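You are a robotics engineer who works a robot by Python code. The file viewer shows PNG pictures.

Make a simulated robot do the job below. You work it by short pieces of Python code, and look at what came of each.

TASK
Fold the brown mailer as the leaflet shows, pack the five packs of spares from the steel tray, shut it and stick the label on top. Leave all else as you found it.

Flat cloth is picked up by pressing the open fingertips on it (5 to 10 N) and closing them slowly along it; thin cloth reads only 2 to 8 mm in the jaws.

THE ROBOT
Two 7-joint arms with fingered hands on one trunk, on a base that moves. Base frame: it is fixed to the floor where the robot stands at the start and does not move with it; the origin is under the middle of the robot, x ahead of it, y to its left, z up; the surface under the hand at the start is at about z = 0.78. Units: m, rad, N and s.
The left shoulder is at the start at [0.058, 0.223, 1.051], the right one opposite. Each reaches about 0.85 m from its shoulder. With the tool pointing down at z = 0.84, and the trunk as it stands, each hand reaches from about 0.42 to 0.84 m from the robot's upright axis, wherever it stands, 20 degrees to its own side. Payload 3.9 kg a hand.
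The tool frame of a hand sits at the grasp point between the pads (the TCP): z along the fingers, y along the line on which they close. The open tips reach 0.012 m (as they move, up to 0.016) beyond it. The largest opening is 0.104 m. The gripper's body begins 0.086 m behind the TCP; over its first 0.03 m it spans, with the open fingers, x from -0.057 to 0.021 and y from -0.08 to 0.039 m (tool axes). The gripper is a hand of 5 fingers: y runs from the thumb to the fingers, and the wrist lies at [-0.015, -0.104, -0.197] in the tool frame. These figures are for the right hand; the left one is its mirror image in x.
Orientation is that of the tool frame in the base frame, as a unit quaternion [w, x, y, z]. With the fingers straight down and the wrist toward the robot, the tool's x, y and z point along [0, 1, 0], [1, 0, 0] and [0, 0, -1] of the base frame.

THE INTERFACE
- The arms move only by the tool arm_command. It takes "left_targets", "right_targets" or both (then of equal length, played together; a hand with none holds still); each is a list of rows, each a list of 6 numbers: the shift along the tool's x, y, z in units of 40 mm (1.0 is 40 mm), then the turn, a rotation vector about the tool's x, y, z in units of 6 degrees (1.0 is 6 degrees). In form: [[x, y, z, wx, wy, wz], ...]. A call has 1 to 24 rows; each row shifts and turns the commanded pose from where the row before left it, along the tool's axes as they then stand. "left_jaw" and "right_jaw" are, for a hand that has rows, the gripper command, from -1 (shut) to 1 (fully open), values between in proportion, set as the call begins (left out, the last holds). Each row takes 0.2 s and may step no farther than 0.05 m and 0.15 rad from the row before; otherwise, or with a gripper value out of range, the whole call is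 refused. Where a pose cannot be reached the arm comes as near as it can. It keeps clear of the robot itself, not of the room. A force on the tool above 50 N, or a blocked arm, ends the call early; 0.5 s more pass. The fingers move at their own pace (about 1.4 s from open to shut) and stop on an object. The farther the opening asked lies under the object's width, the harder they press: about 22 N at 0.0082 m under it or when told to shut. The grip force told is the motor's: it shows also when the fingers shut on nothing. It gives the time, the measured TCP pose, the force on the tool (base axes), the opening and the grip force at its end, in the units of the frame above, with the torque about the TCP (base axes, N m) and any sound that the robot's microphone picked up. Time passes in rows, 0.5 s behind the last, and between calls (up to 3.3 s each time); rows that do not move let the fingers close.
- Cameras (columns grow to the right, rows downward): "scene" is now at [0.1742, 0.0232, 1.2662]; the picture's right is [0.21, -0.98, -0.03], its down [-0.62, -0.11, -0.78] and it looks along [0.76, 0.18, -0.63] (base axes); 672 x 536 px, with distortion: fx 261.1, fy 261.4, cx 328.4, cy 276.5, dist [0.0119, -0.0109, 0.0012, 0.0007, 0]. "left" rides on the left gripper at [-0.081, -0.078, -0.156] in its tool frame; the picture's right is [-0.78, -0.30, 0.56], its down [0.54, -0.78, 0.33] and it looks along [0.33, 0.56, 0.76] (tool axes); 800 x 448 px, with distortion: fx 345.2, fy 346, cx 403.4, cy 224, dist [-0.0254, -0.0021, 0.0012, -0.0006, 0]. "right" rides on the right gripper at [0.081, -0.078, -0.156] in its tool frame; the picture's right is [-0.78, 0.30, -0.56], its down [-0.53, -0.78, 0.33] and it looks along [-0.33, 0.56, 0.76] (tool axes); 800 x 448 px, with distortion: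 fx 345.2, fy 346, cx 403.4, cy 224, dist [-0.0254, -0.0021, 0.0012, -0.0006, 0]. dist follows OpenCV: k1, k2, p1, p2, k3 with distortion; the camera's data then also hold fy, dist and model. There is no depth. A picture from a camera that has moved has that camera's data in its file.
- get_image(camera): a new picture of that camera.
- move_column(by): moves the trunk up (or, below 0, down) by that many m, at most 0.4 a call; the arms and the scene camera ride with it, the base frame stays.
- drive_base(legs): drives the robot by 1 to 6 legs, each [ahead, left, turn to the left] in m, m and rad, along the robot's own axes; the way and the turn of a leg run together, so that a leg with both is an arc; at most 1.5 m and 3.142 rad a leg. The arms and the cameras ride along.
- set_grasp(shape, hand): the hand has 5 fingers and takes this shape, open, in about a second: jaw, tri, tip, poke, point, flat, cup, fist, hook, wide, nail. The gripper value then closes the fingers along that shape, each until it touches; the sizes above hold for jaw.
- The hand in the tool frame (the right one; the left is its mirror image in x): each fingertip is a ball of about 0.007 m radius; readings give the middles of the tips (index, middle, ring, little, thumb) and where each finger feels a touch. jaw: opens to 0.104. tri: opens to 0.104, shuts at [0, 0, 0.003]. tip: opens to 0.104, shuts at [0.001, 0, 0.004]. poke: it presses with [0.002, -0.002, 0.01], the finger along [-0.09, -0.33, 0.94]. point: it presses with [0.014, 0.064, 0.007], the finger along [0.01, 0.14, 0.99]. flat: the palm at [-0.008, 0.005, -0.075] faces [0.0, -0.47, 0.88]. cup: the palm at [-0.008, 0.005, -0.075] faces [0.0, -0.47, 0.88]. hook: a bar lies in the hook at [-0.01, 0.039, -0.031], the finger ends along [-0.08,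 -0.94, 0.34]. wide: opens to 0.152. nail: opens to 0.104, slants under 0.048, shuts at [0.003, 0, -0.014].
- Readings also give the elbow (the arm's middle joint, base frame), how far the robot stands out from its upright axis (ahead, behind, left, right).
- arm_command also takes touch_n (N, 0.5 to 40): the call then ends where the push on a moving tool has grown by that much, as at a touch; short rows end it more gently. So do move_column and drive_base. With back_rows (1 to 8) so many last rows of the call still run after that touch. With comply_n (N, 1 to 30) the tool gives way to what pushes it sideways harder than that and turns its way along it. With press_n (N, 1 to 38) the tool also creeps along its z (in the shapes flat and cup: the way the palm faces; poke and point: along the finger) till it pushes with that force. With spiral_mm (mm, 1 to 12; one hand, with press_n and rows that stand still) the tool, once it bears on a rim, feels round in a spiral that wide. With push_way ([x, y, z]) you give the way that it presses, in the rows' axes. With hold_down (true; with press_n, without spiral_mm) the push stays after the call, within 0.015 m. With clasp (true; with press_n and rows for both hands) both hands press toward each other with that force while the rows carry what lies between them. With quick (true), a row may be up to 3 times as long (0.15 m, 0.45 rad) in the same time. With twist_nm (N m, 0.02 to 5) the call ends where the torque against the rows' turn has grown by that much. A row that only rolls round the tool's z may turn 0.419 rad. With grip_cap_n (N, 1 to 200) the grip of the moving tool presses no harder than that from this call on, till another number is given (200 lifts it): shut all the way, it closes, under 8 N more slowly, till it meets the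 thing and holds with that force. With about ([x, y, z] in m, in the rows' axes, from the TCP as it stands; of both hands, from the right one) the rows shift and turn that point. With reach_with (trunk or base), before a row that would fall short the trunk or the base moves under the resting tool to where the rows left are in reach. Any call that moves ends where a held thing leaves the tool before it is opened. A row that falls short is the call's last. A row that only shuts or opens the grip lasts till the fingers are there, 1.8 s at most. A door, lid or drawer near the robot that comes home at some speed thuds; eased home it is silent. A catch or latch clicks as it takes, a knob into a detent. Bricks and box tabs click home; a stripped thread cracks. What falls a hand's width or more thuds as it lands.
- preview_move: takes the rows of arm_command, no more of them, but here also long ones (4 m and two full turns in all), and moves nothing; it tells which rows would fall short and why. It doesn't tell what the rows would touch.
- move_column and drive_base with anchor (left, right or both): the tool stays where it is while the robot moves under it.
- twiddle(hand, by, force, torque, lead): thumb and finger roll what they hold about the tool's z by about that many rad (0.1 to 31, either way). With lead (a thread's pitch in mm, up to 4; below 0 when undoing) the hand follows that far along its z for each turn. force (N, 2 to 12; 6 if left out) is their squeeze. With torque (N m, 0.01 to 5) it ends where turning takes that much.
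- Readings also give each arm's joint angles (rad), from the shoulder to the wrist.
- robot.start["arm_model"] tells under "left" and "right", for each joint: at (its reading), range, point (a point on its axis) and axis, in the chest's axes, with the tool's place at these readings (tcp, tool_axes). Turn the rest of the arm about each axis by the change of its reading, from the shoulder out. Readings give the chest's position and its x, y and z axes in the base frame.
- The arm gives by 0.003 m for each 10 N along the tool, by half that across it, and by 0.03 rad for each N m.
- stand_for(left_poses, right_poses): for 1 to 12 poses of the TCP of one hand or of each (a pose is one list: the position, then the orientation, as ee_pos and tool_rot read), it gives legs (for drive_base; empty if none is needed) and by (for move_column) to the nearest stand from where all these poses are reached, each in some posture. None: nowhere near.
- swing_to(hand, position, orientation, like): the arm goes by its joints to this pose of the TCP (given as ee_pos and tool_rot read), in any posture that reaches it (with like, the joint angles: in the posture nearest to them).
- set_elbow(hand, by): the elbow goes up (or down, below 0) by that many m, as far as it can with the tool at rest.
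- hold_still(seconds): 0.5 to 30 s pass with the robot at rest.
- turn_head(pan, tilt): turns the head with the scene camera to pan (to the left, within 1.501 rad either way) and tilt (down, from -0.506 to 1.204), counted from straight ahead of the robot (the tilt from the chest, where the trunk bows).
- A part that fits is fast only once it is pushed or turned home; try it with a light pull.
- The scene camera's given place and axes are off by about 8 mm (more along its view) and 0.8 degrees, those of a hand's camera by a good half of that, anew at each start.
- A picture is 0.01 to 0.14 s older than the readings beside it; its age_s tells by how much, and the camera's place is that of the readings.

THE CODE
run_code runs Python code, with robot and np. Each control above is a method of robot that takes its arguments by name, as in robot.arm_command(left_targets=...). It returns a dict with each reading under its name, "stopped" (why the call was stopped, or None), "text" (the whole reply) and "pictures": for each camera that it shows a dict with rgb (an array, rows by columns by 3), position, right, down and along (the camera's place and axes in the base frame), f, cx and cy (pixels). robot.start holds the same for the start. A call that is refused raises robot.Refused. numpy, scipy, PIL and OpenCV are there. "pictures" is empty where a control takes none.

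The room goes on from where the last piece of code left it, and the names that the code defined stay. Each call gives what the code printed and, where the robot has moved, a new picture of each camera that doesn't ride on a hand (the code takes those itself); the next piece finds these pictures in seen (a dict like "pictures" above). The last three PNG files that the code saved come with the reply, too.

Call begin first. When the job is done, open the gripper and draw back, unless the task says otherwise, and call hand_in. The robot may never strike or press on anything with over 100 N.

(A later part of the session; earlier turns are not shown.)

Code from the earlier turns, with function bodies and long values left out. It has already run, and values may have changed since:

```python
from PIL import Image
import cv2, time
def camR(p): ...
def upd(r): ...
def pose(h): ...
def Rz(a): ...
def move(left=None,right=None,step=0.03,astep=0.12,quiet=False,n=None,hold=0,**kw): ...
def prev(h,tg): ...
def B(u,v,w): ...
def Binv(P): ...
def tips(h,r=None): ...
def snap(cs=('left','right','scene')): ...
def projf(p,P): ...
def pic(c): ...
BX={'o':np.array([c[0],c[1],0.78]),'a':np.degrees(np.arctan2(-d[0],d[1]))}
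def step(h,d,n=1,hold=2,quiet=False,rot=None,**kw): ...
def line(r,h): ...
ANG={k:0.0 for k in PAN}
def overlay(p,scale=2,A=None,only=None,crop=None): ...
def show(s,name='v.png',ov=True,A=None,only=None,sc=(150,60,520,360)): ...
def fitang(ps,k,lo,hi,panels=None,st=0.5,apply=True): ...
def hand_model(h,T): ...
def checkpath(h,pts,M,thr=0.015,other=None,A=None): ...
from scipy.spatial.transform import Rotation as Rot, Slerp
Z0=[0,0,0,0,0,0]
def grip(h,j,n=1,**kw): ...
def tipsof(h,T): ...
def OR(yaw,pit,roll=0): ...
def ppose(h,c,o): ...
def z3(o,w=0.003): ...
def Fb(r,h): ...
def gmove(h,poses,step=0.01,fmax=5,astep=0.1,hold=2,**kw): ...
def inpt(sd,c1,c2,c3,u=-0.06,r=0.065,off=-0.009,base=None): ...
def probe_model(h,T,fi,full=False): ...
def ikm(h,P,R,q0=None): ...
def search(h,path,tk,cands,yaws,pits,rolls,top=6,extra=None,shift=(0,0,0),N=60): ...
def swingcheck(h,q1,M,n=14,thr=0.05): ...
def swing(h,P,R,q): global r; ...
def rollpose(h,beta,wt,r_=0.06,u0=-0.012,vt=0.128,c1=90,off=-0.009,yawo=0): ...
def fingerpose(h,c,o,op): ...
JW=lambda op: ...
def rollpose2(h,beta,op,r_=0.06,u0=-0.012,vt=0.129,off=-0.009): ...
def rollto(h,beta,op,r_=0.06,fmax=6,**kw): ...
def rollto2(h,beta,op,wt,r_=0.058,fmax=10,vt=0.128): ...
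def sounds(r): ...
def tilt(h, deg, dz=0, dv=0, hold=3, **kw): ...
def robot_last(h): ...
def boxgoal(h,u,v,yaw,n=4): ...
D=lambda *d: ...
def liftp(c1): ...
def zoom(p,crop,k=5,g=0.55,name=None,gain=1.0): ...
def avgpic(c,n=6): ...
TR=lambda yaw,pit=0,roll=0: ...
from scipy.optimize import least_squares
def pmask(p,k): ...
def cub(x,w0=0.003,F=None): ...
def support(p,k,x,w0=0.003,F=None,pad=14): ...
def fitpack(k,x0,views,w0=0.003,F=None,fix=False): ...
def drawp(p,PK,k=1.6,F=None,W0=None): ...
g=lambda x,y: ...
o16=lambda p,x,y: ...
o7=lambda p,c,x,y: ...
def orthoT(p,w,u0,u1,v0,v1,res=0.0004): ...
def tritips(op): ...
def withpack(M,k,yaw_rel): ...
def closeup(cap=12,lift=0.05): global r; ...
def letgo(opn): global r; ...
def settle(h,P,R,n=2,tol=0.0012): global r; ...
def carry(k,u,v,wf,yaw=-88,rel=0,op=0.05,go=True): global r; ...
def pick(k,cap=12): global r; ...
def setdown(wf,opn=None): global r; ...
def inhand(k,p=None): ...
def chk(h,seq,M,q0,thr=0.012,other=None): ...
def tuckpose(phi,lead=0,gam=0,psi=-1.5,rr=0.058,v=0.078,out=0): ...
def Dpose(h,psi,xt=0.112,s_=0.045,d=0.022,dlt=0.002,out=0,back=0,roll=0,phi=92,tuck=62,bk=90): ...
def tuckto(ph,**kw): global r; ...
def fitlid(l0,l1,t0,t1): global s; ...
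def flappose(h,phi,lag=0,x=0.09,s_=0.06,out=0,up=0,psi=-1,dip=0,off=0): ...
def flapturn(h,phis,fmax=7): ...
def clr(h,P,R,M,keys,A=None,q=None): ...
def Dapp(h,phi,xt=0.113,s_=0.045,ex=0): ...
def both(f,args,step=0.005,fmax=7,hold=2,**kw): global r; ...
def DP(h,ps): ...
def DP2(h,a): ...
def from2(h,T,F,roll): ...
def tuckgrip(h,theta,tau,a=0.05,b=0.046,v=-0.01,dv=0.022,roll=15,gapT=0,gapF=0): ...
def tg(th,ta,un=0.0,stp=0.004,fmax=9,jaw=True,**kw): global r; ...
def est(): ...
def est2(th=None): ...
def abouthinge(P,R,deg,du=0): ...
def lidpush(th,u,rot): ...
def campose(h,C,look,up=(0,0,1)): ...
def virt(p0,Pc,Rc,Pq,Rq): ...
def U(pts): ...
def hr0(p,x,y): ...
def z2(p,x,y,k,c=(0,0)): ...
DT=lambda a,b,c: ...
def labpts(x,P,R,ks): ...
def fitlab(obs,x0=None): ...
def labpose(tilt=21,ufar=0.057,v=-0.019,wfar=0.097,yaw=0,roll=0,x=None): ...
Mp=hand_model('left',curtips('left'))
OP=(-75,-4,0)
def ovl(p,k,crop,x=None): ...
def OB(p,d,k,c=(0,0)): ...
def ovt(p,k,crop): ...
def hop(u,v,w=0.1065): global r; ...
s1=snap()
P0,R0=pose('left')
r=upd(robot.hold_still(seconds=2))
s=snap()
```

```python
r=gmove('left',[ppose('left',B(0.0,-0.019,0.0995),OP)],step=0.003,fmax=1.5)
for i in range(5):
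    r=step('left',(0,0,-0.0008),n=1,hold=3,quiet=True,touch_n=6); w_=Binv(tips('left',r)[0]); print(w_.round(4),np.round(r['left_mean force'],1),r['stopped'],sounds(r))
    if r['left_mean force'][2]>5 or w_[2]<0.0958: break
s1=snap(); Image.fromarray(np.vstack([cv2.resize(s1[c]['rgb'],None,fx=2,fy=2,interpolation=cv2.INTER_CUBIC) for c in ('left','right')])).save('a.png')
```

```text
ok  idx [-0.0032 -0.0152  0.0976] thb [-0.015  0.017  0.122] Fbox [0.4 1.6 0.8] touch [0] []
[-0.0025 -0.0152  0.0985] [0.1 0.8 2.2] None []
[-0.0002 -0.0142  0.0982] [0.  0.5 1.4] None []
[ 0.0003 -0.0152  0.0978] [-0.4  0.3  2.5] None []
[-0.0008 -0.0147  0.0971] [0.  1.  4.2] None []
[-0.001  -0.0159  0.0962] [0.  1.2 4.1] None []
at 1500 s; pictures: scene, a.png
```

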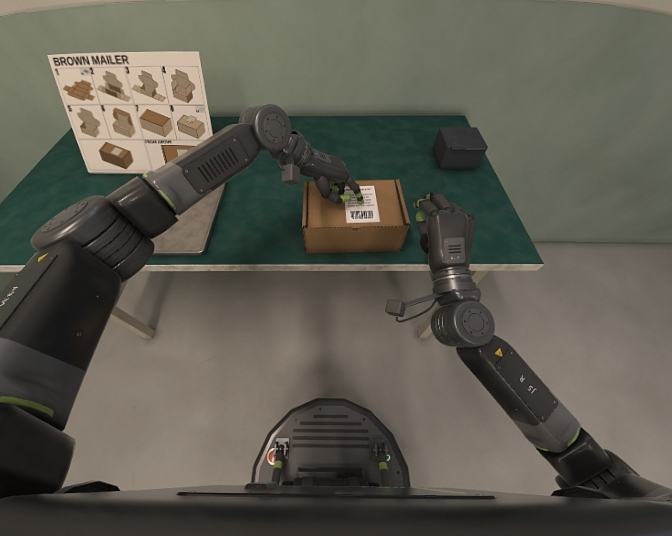

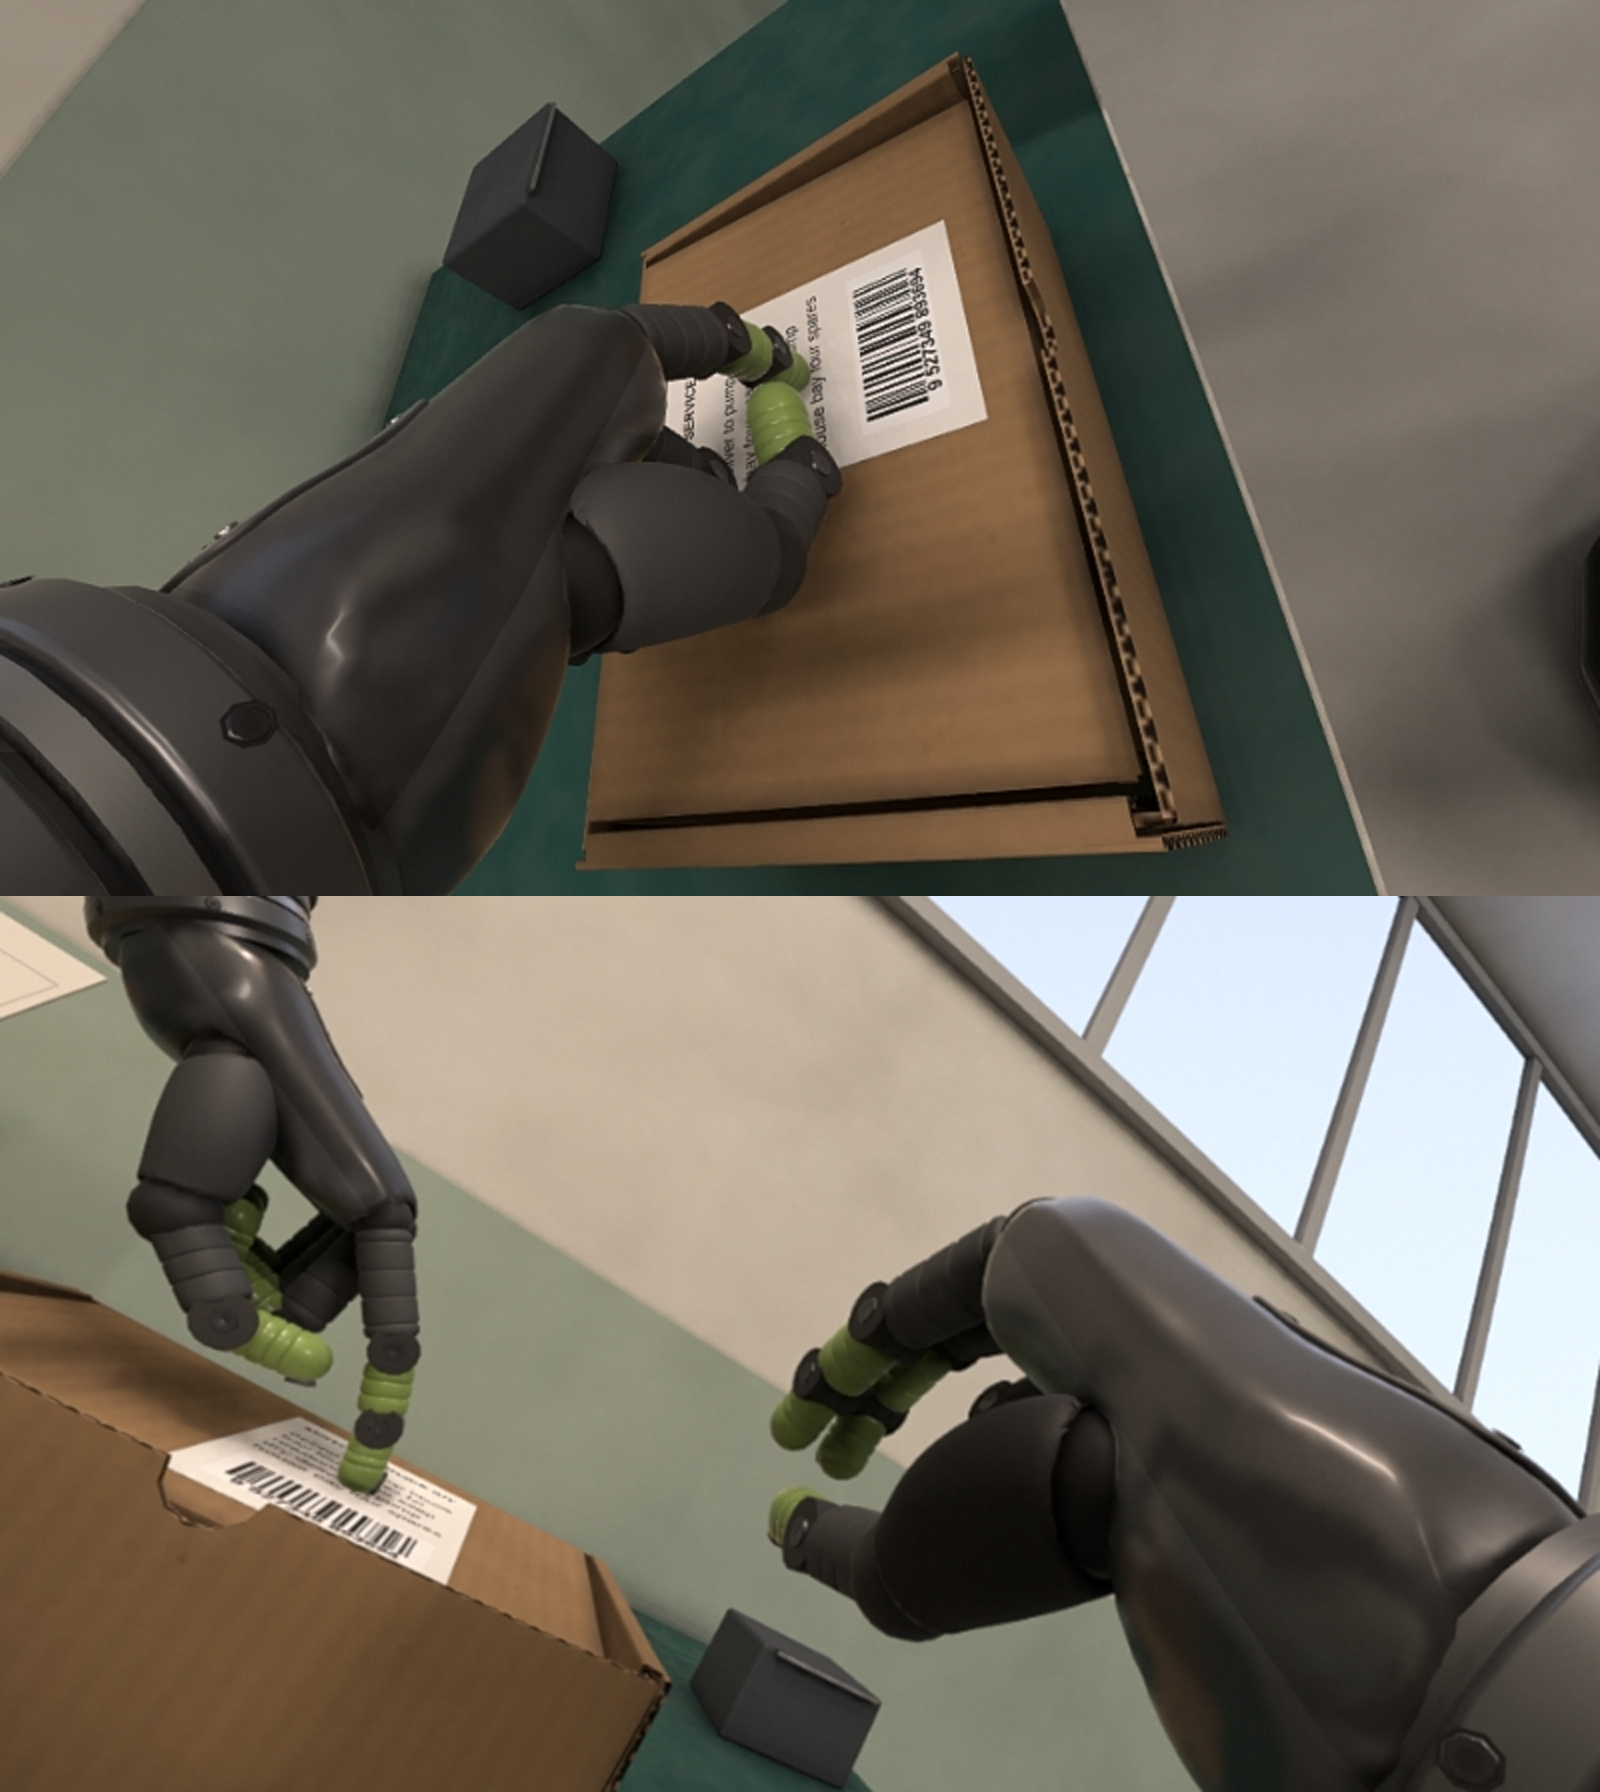

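```python
def pressat(u,v,f=7):
    global r
    wt=0.1036-(0.076-u)*0.078
    P0,R0=pose('left'); up=ppose('left',B(u,v,wt+0.009),OP)
    r=move(left=[(P0+D(0,0,0.011),R0),up],step=0.008,hold=1,quiet=True); settle('left',*up,n=1)
    r=move(left=[ppose('left',B(u,v,wt+0.0003),OP)],step=0.002,hold=1,quiet=True,touch_n=2)
    r=upd(robot.arm_command(left_targets=[Z0]*12,press_n=f))
    print((u,v),Binv(tips('left',r)[0]).round(4),np.round(r['left_mean force'],1),np.round(r['left_contact_force'],1),[i for i,t in enumerate(r.get('left_touch') or []) if t],r['stopped'],sounds(r))
r=upd(robot.arm_command(left_targets=[Z0]*12,press_n=7)); print(Binv(tips('left',r)[0]).round(4),np.round(r['left_mean force'],1),sounds(r))
for u,v in ((-0.044,-0.019),(-0.044,0.007),(-0.044,-0.045),(0.0,-0.045),(0.044,-0.045),(0.044,0.007),(0.0,0.007)):
    pressat(u,v)
    if r['stopped']: break
P0,R0=pose('left'); r=move(left=[(P0+D(0,0.0,0.02),R0),(P0+D(0.02,0.03,0.05),R0)],step=0.008,hold=2,quiet=True)
s=snap(); Image.fromarray(np.vstack([cv2.resize(s[c]['rgb'],None,fx=2,fy=2,interpolation=cv2.INTER_CUBIC) for c in ('left','right')])).save('a.png')
```

```text
[-0.0008 -0.0158  0.0971] [0.2 1.7 6.4] []
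(-0.044, -0.019) [-0.0445 -0.0174  0.0935] [-0.2  1.6  5.5] [-0.3  1.1  7. ] [0] None []
(-0.044, 0.007) [-0.0436  0.0068  0.094 ] [-0.   1.4  5.7] [-0.6  0.7  5.8] [0] None []
(-0.044, -0.045) [-0.0444 -0.0431  0.0935] [-0.2  1.2  5.8] [0.5 1.4 6.7] [0] None []
(0.0, -0.045) [-0.0012 -0.0474  0.0975] [-0.3  0.9  5.6] [-0.4  1.5  8.8] [0] None []
(0.044, -0.045) [ 0.0417 -0.0446  0.1007] [-0.3  1.6  5.5] [-0.1  1.3  6.7] [0] None []
(0.044, 0.007) [0.0451 0.0092 0.102 ] [-0.6  2.1  5.2] [-0.6  2.7  6.3] [0] None []
(0.0, 0.007) [0.0002 0.0096 0.0967] [-0.2  1.6  5.6] [0.1 1.7 6.9] [0] None []
at 1561 s; pictures: scene, a.png
```

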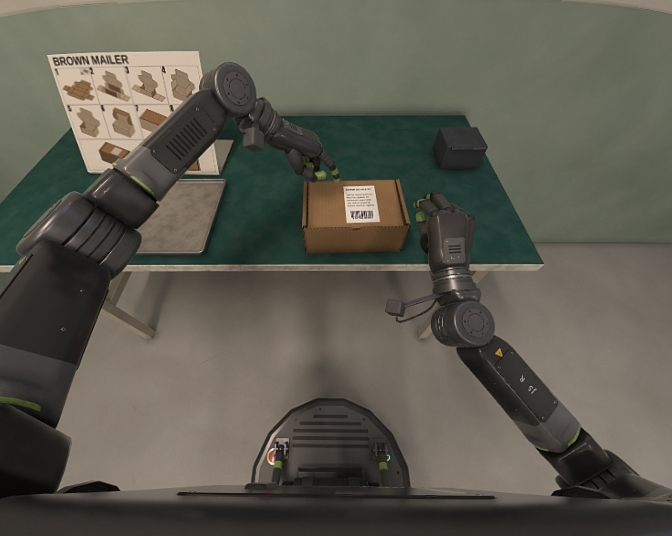

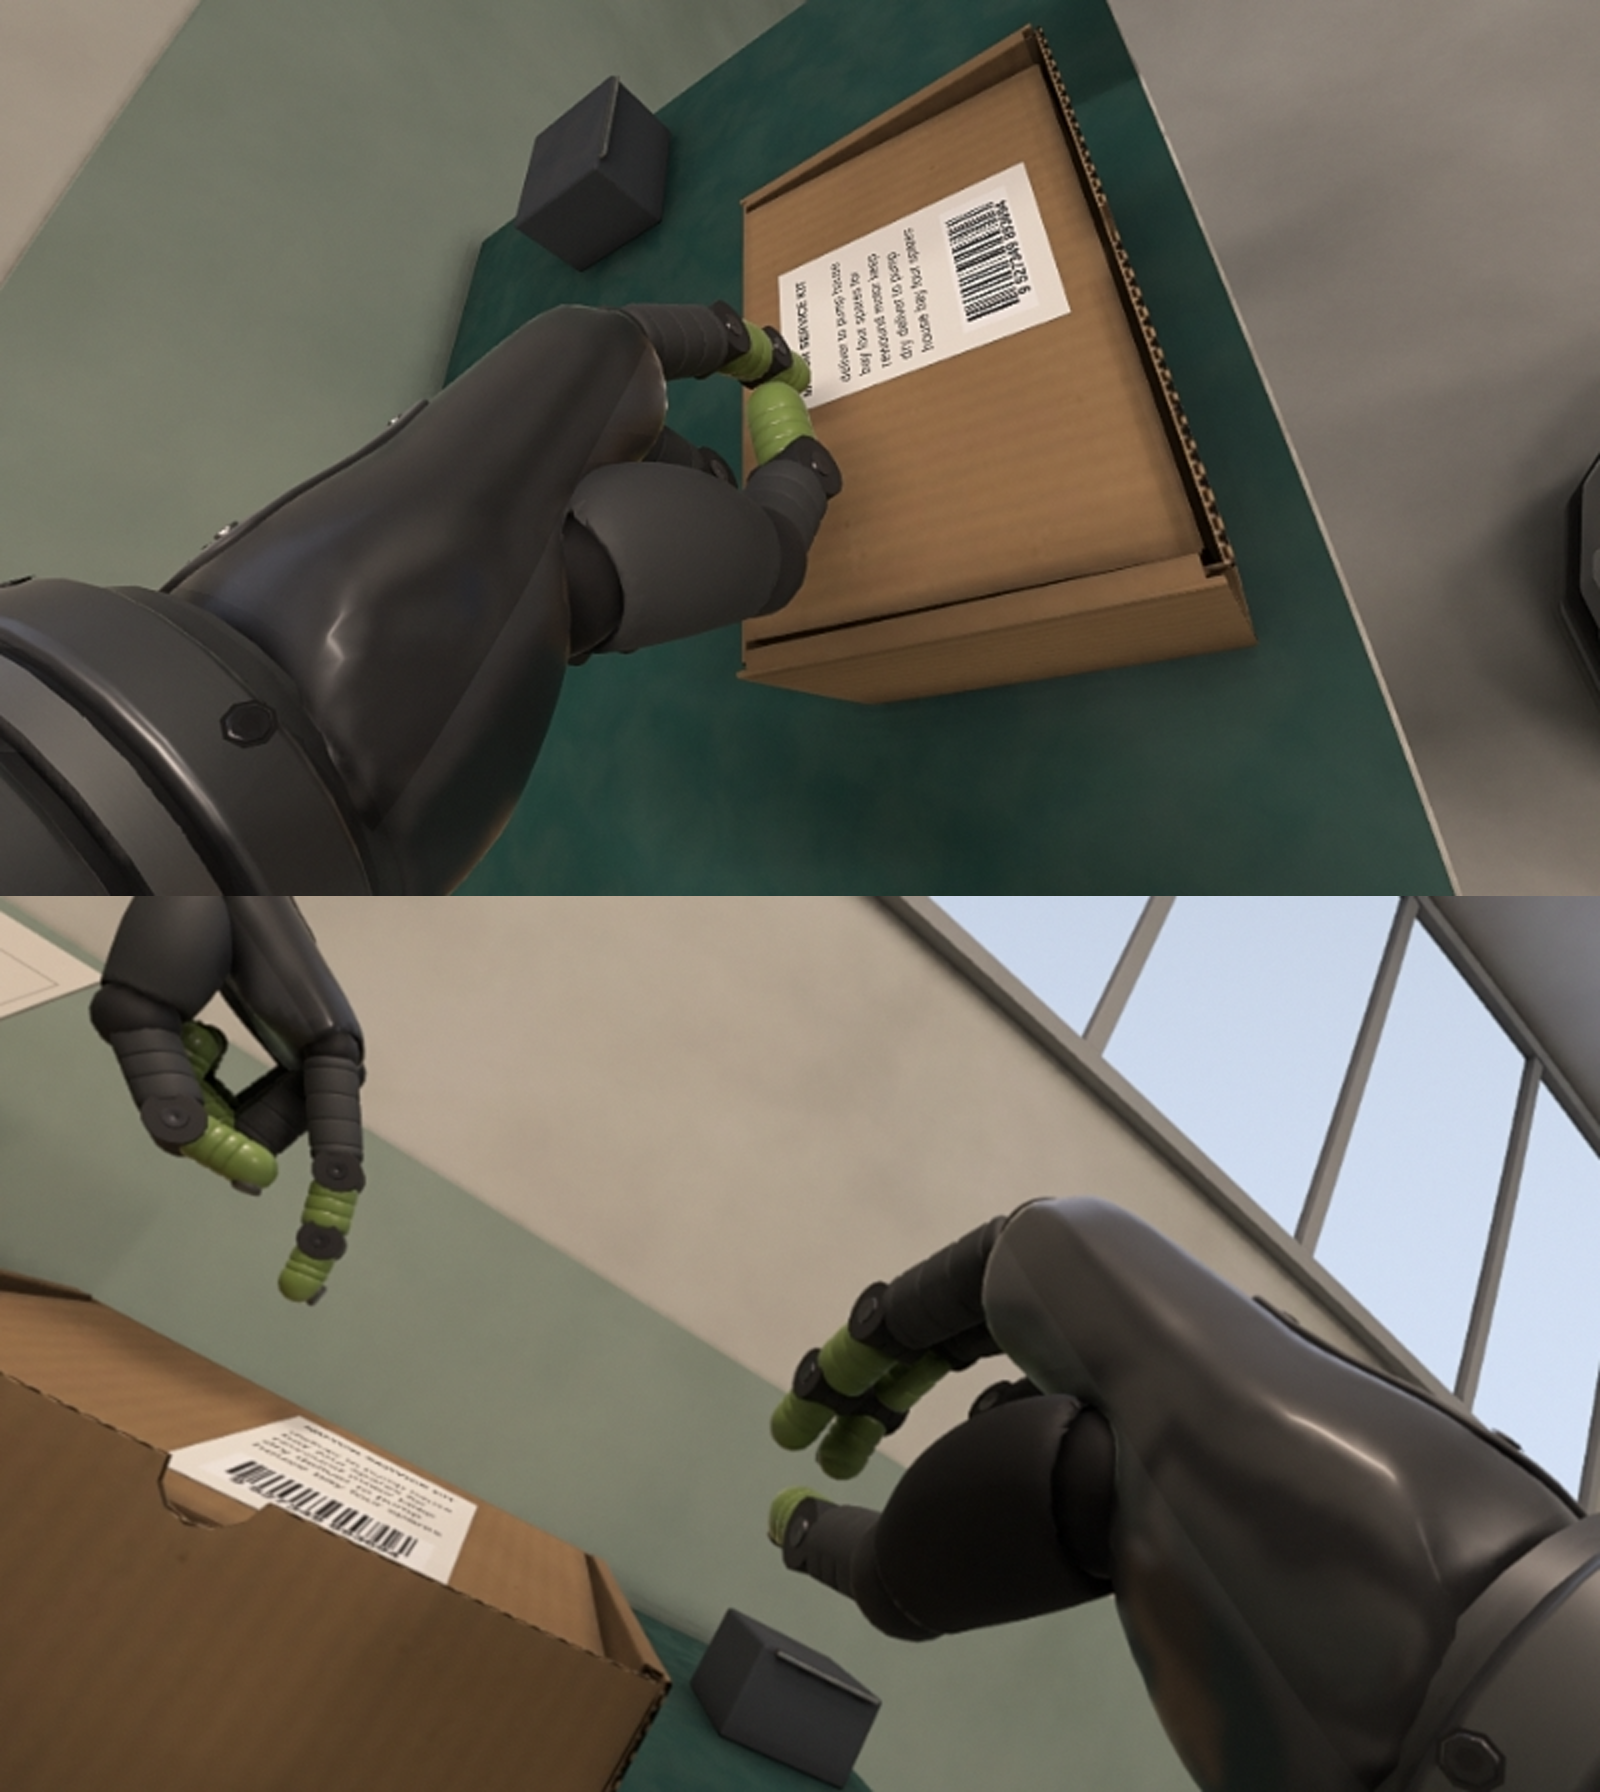

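```python
ANG['lid']=95.4; ANG['tuck']=84
Mh=hand_model('right',tritips(0.0)); Rs=OR(10,-62); tpz=tipsof('right',tritips(0.0)); 
fw=max((Rz(-BX['a'])@Rs@t)[0] for t in tpz[[0,1,4]]); Ps=B(-0.0785-0.007-fw,-0.02,0.06)
chk('right',[('stop',(Ps,Rs),ANG)],Mh,r['right_joint angles'],thr=0.02)
P0,R0=pose('right'); ws=[(B(-0.115,-0.08,0.12),Rs),(Ps+D(-0.015,0,0.004),Rs)]
checkpath('right',ws,Mh,thr=0.012); _=prev('right',ws+[(Ps,Rs)])
for o in ((-75,-4,0),(-95,-4,0),(-95,-12,0),(-80,8,0)):
    pp=ppose('left',B(0.0785+0.007,0.01,0.088),o); chk('left',[(o,pp,ANG)],Mp,r['left_joint angles'],thr=0.02)
```

```text
stop [ 0.12  0.38 -0.66  1.96 -1.27 -0.53  1.51]  middle3/front:1 middle2/front:1 middle3/tuck:4 index3/front:4 middle2/tuck:5 middle2/lid:5 middle3/lid:6
path checked, 0 remarks; end q [ 0.09  0.4  -0.67  2.01 -1.27 -0.55  1.49]
every row is in reach
right fingertips at the last pose, as now bent (base frame): [[0.339, 0.253, 0.847], [0.339, 0.236, 0.847], [0.28, 0.217, 0.859], [0.273, 0.206, 0.861], [0.327, 0.244, 0.828]]
  (-75, -4, 0) [ 1.47  0.01 -1.    0.32  1.62 -1.2  -1.14]  index3/lid:0 index3/back:0 thumb2/lid:2 index2/lid:2 index2/back:2 thumb3/lid:3 thumb2/back:3
  (-95, -4, 0) [ 1.49 -0.02 -0.96  0.25  1.63 -1.29 -1.48] IK! 0.028 0.15 index3/back:1 index3/lid:2 index2/back:3 index2/lid:3 thumb2/lid:6 thumb2/back:6 thumb3/lid:8
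  (-95, -12, 0) [ 1.44  0.01 -0.88  0.25  1.7  -1.28 -1.55] IK! 0.029 0.16 index3/back:1 thumb2/lid:2 thumb2/back:2 index3/lid:2 thumb3/lid:3 thumb3/back:3 index2/lid:3
  (-80, 8, 0) [ 1.55 -0.07 -1.1   0.25  1.52 -1.28 -1.12] IK! 0.012 0.07 index3/back:1 index3/lid:1 index2/back:3 index2/lid:3 thumb3/lid:12 thumb3/back:12 thumb2/lid:13
at 1561 s; pictures: scene
```

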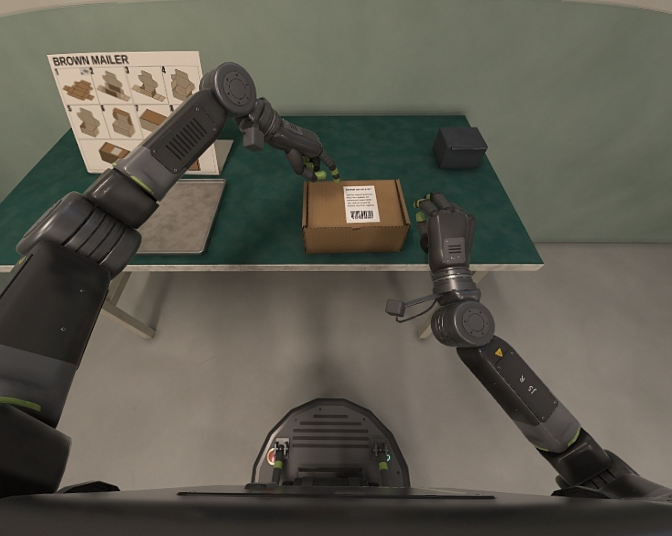

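```python
for o in ((-55,6,0),(-45,6,0),(-60,3,0)):
    pp=ppose('left',B(0.0785+0.007,0.015,0.09),o); chk('left',[(o,pp,ANG)],Mp,r['left_joint angles'],thr=0.02)
OB_=(-50,6,0); Rs=OR(2,-64); fw=max((Rz(-BX['a'])@Rs@t)[0] for t in tpz[[0,1,4]]); Ps=B(-0.079-0.007-fw,0.005,0.058)
ws=[(B(-0.115,-0.08,0.12),Rs),(Ps+D(-0.015,0,0.004),Rs)]
wl=[ppose('left',B(0.085,0.02,0.135),OB_),ppose('left',B(0.094,0.015,0.11),OB_),ppose('left',B(0.091,0.015,0.09),OB_)]
rr=prev('left',wl); r2=prev('right',ws+[(Ps,Rs)]); checkpath('left',wl,Mp,thr=0.008); checkpath('right',ws,Mh,thr=0.012)
if 'every row' in rr['text'] and 'every row' in r2['text']:
    r=move(right=ws,right_jaw=JW(0.002),step=0.012,hold=1,quiet=True); print(settle('right',*ws[-1]))
    r=gmove('right',[(Ps,Rs)],step=0.003,fmax=2); print(settle('right',Ps,Rs))
    r=move(left=wl,step=0.008,hold=1,quiet=True); print(r['stopped'],settle('left',*wl[-1])); line(r,'left'); line(r,'right')
    s=snap(); SREF=s; show(s,'v.png',sc=(270,130,450,290),ov=False)
```

```text
(-55, 6, 0) [ 1.45  0.16 -1.18  0.82  1.36 -1.17 -0.35]  index3/back:0 index3/lid:0 index2/lid:3 index2/back:3 thumb3/lid:14 thumb2/lid:15 thumb3/back:16
  (-45, 6, 0) [ 1.42  0.2  -1.19  0.98  1.22 -1.17 -0.04]  index3/back:-0 index3/lid:-0 index2/lid:3 index2/back:3 thumb3/lid:14 thumb2/lid:16 thumb3/back:18
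  (-60, 3, 0) [ 1.43  0.17 -1.15  0.79  1.42 -1.15 -0.51]  index3/back:0 index3/lid:0 index2/back:3 index2/lid:3 thumb2/lid:12 thumb3/lid:12 thumb3/back:14
every row is in reach
left fingertips at the last pose, as now bent (base frame): [[0.517, 0.253, 0.872], [0.503, 0.319, 0.936], [0.515, 0.329, 0.942], [0.526, 0.335, 0.946], [0.499, 0.275, 0.902]]
every row is in reach
right fingertips at the last pose, as now bent (base frame): [[0.344, 0.277, 0.845], [0.342, 0.26, 0.845], [0.28, 0.249, 0.855], [0.272, 0.239, 0.857], [0.331, 0.269, 0.826]]
  6 [0.062 0.073 0.106]  index3/lid:8 index3/back:8
  7 [0.06  0.073 0.096]  index3/back:5 index3/lid:6 index2/lid:7 index2/back:7
path checked, 2 remarks; end q [ 1.45  0.17 -1.19  0.87  1.31 -1.15 -0.22]
path checked, 0 remarks; end q [ 0.1   0.25 -0.75  1.93 -1.45 -0.71  1.5 ]
[ 0.0017 -0.     -0.0013]
ok  idx [-0.0893  0.0118  0.0584] thb [-0.093  0.002  0.051] Fbox [ 0.5 -0.4  0.1] touch [] []
[0.0003 0.     0.0003]
None [ 0.0012 -0.0009  0.0007]
l tcp [0.0617 0.0724 0.0967] idx [0.0904 0.0159 0.0904] thb [0.0695 0.0354 0.12  ] F [ 0.2  0.2 -0.9]  {'stops so far': '1, the hardest at 52 N'}
r tcp [-0.0929  0.0047  0.0582] idx [-0.0896  0.0129  0.0578] thb [-0.0935  0.0032  0.0506] F [ 0.6 -0.2  0.3]  {'stops so far': '1, the hardest at 52 N'}
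at 1579 s; pictures: scene, s_v.png, v.png
```

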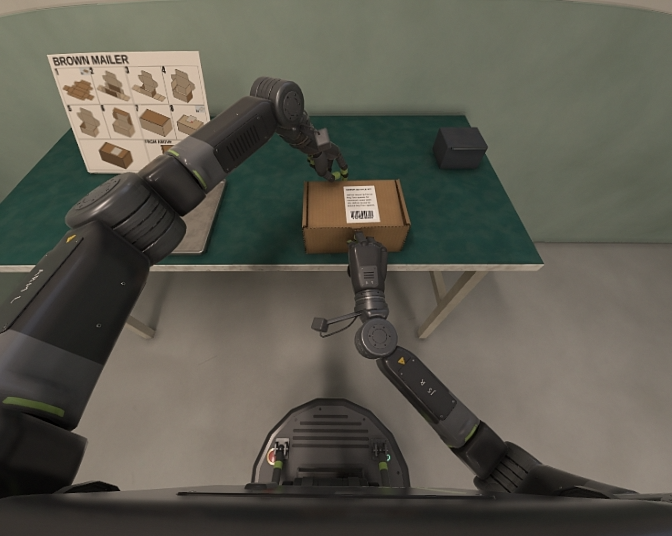

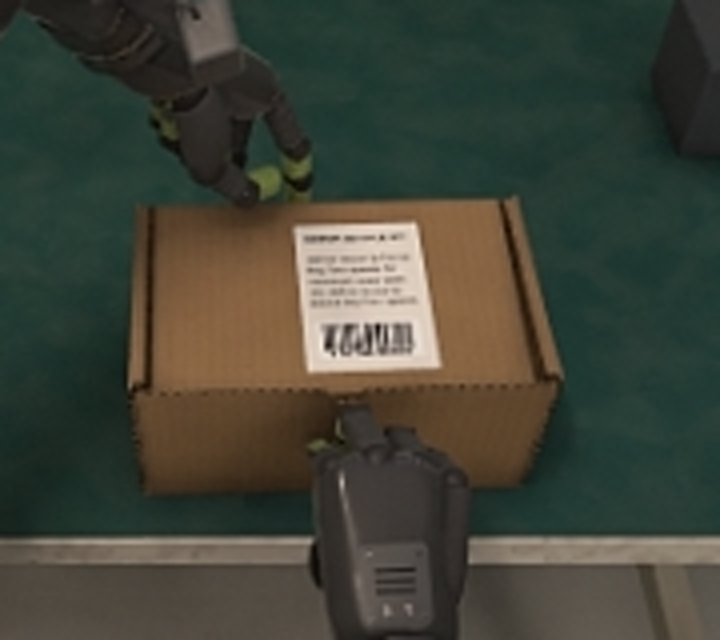

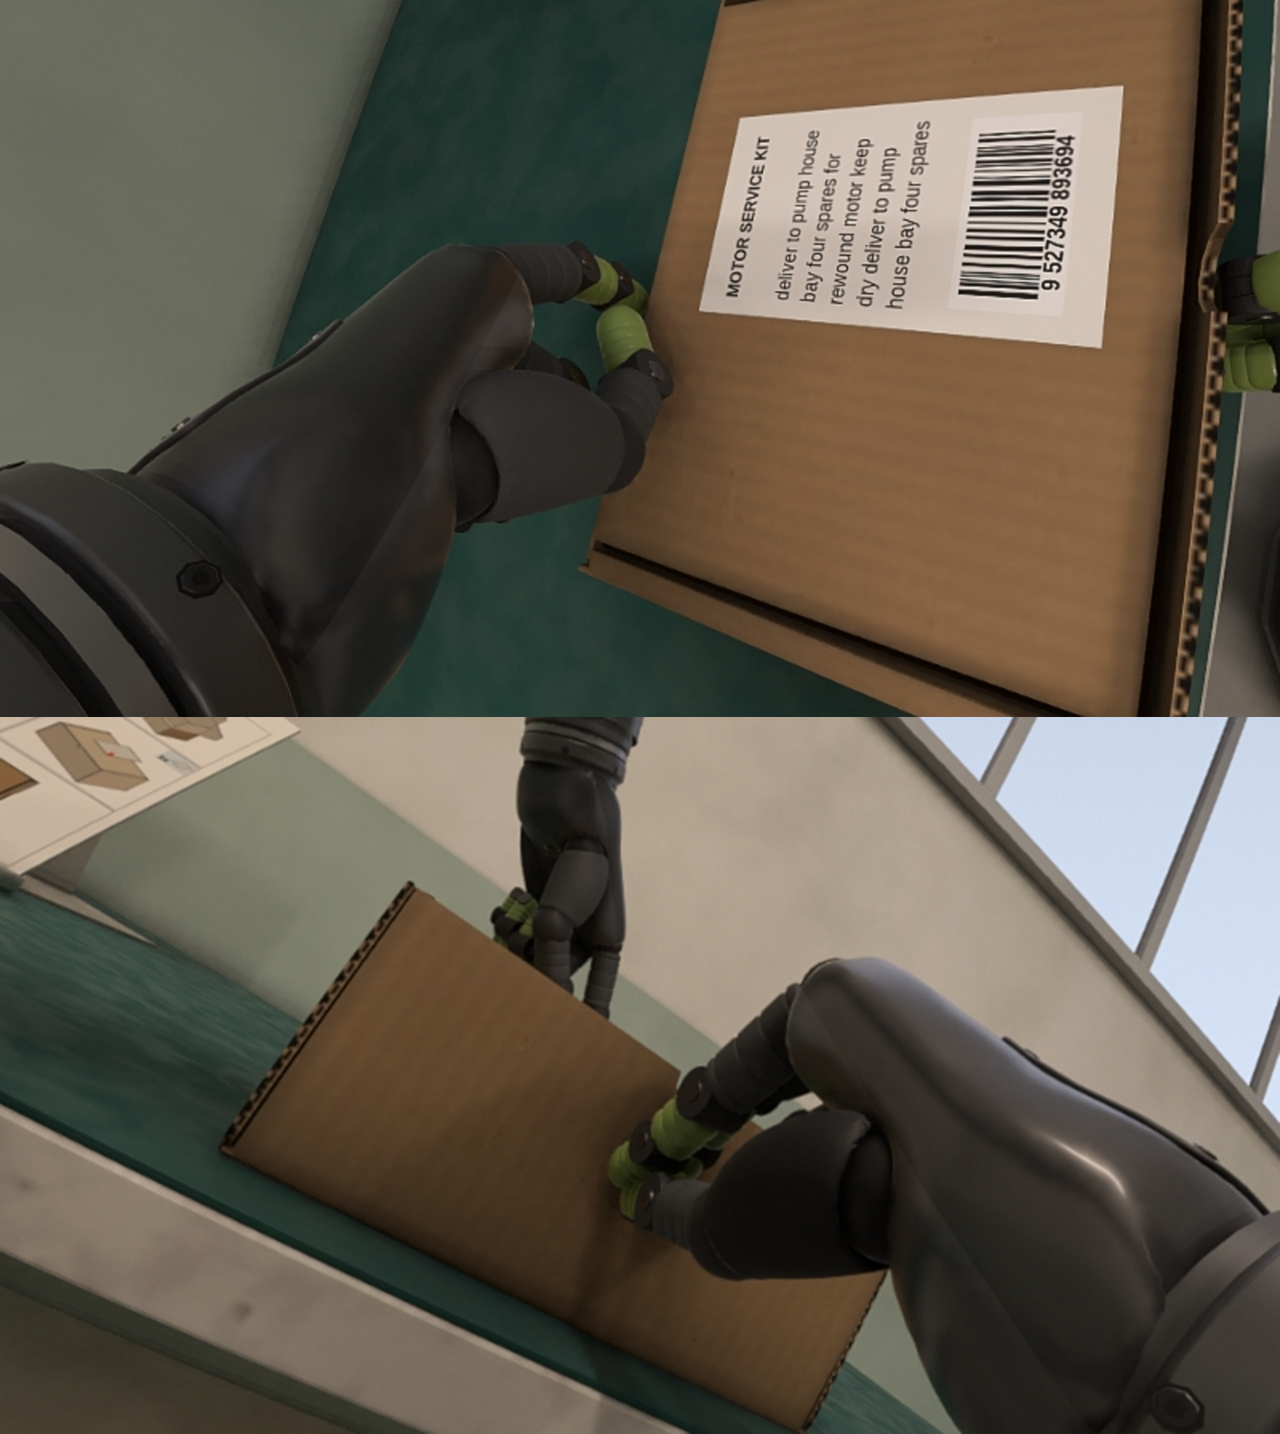

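```python
def labfit(p):
    im=p['rgb'].astype('f4'); g=cv2.GaussianBlur(im[...,2],(0,0),0.7)
    c0=projf(p,B(0.0,-0.019,0.092))[0][0].astype(int); hi=np.percentile(g[c0[1]-15:c0[1]+15,c0[0]-15:c0[0]+15],85)
    m=(g>0.68*hi).astype('u1'); m=cv2.morphologyEx(m,cv2.MORPH_OPEN,np.ones((2,2),'u1'))
    cs,_=cv2.findContours(m,cv2.RETR_EXTERNAL,cv2.CHAIN_APPROX_NONE); c=[c for c in cs if cv2.pointPolygonTest(c,(float(c0[0]),float(c0[1])),False)>=0][0][:,0].astype('f4')
    K=np.array([[p['f'],0,p['cx']],[0,p['fy'],p['cy']],[0,0,1]]); cu=cv2.undistortPoints(c.reshape(-1,1,2),K,np.array(p['dist'],float))[:,0]
    ap=cv2.approxPolyDP(cv2.convexHull(cu*1000),25,True)[:,0]/1000
    if len(ap)!=4: print('corners',len(ap)); return
    L=[]
    for i in range(4):
        a,b_=ap[i],ap[(i+1)%4]; d=(b_-a)/np.linalg.norm(b_-a); t=(cu-a)@d/np.linalg.norm(b_-a); e=np.abs((cu-a)@[-d[1],d[0]])
        q=cu[(t>0.08)&(t<0.92)&(e<0.008)]; mq=q.mean(0); n=np.linalg.svd(q-mq)[2][1]; L.append(np.r_[n,-n@mq])
    X=np.array([np.cross(L[i-1],L[i]) for i in range(4)]); X=X/X[:,2:]; rays=X@camR(p).T
    nom=np.array([B(a*0.057,-0.019+b_*0.038,0.092) for a,b_ in((1,1),(1,-1),(-1,-1),(-1,1))]); nd=nom-p['position']
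    rays=rays[[np.argmax((rays/np.linalg.norm(rays,axis=1)[:,None])@x) for x in nd]]; rays/=np.linalg.norm(rays,axis=1)[:,None]
    def f(x):
        Rr=Rot.from_euler('zyx',x[3:]).as_matrix(); W=np.array([B(*(x[:3]+Rr@[a*0.057,b_*0.038,0])) for a,b_ in((1,1),(1,-1),(-1,-1),(-1,1))])-p['position']
        return np.cross(W/np.linalg.norm(W,axis=1)[:,None],rays).ravel()
    so=least_squares(f,[0,-0.019,0.092,0,0,0]); x=so.x; print('   label centre',x[:3].round(4),'yaw %.2f sink %.2f roll %.2f'%(np.degrees(x[3]),-np.degrees(x[4]),np.degrees(x[5])),'res %.4f'%np.abs(so.fun).max()); return x
x=labfit(SREF['left'])
r=step('right',(0.003,0,0),n=2,hold=1,quiet=True,touch_n=2)
r=step('left',(-0.004,0,0),n=2,hold=1,quiet=True,touch_n=2)
for i in range(8):
    r=step('left',(-0.0015,0,0),n=1,hold=3,quiet=True,touch_n=5); fl=Rz(-BX['a'])@r['left_mean force']
    print(Binv(tips('left',r)[0]).round(4),fl.round(1),np.round(Fb(r,'right'),1),r['stopped']); labfit(dict(pic('left')))
    if fl[0]>5 or r['stopped']: break
s=snap(); show(s,'v.png',sc=(270,130,450,290),ov=False)
```

```text
label centre [-0.0013 -0.0185  0.0912] yaw 0.53 sink 3.93 roll 0.03 res 0.0006
[0.0844 0.0157 0.0899] [ 0.  -0.4 -0.1] [-0.5 -0.3 -0.5] None
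   label centre [-0.0021 -0.0191  0.0916] yaw 0.47 sink 3.89 roll 0.08 res 0.0007
[0.0855 0.0149 0.0869] [0.7 0.3 0.2] [-1.8 -0.9 -0.3] None
   label centre [-0.0025 -0.0181  0.0916] yaw 0.55 sink 3.99 roll 0.06 res 0.0007
[0.0837 0.0162 0.0906] [ 1.7  0.  -0.7] [-1.4  0.4  0.5] None
   label centre [-0.0011 -0.0181  0.0929] yaw 0.76 sink 3.86 roll 0.13 res 0.0006
[0.0822 0.0172 0.0915] [ 3.7 -0.3 -0.2] [-1.8 -1.   0.5] None
   label centre [-0.0025 -0.0175  0.0915] yaw 1.21 sink 4.04 roll 0.06 res 0.0007
[0.082  0.0166 0.0919] [4.2 0.9 0.4] [-2.4 -0.  -0.8] None
   label centre [-0.0038 -0.0179  0.0906] yaw 1.33 sink 4.06 roll 0.10 res 0.0007
[0.0788 0.0202 0.0905] [5.2 0.1 0.4] [-3.9 -0.3 -0.7] None
   label centre [-0.0052 -0.0171  0.0923] yaw 1.60 sink 4.62 roll 0.08 res 0.0007
at 1594 s; pictures: scene, s_v.png, v.png
```

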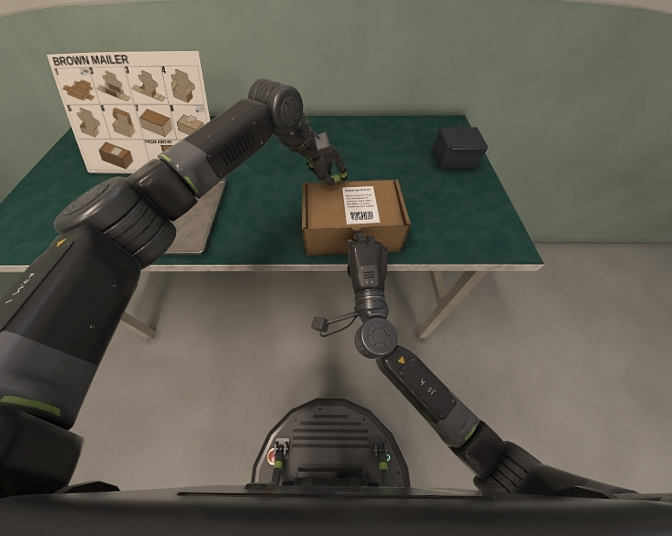

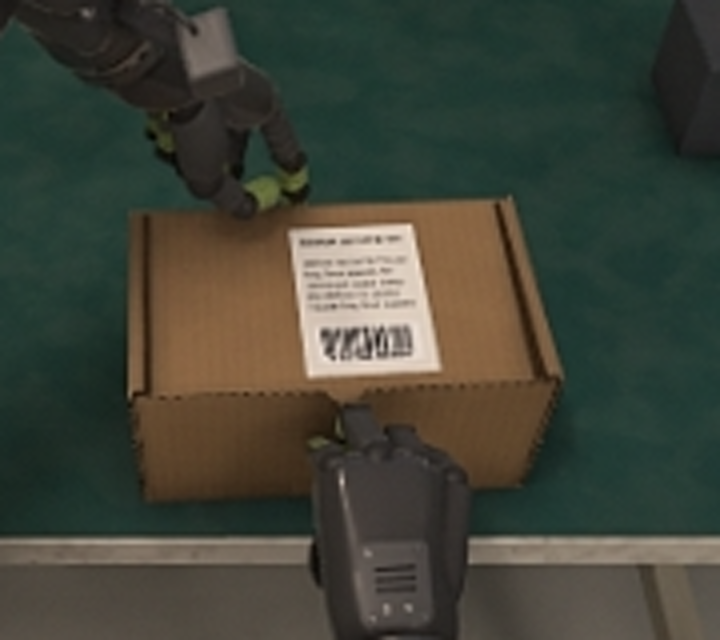

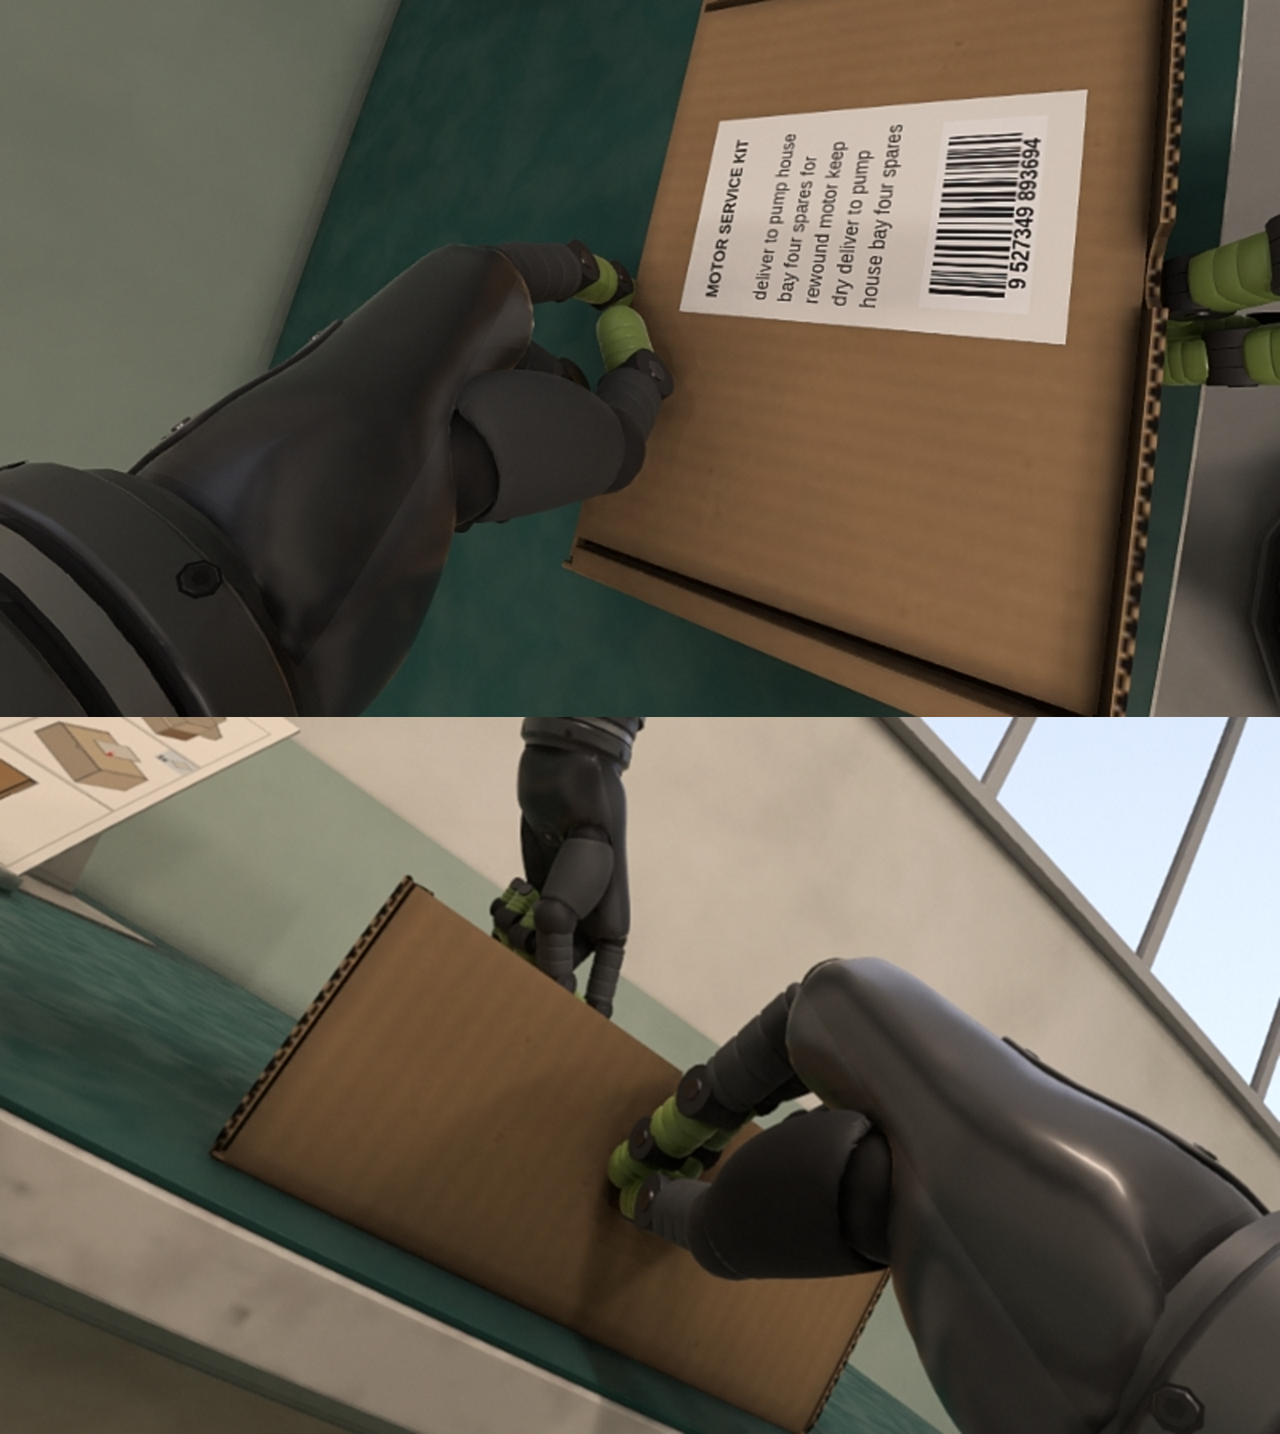

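```python
r=step('left',(0.008,0,0),n=4,hold=3,quiet=True); labfit(dict(pic('left')))
for i in range(3):
    r=step('left',(-0.0075,0,0),n=3,hold=2,quiet=True,touch_n=6); fl=Rz(-BX['a'])@r['left_contact_force']; print(fl.round(1),r['stopped'])
    r=step('left',(0.0075,0,0),n=3,hold=3,quiet=True); labfit(dict(pic('left')))
s=snap(); show(s,'v.png',sc=(270,130,450,290),ov=False)
```

```text
label centre [-0.0041 -0.0179  0.0927] yaw 1.88 sink 3.75 roll 0.08 res 0.0007
[4.1 1.9 1.8] None
   label centre [-0.004  -0.0179  0.0926] yaw 1.88 sink 3.75 roll 0.10 res 0.0005
[ 3.   1.4 -0.4] None
   label centre [-0.0037 -0.0153  0.0913] yaw 1.88 sink 3.85 roll 0.20 res 0.0006
[3.6 0.5 1.2] None
   label centre [-0.0043 -0.0155  0.0925] yaw 1.90 sink 3.87 roll 0.21 res 0.0005
at 1609 s; pictures: scene, s_v.png, v.png
```

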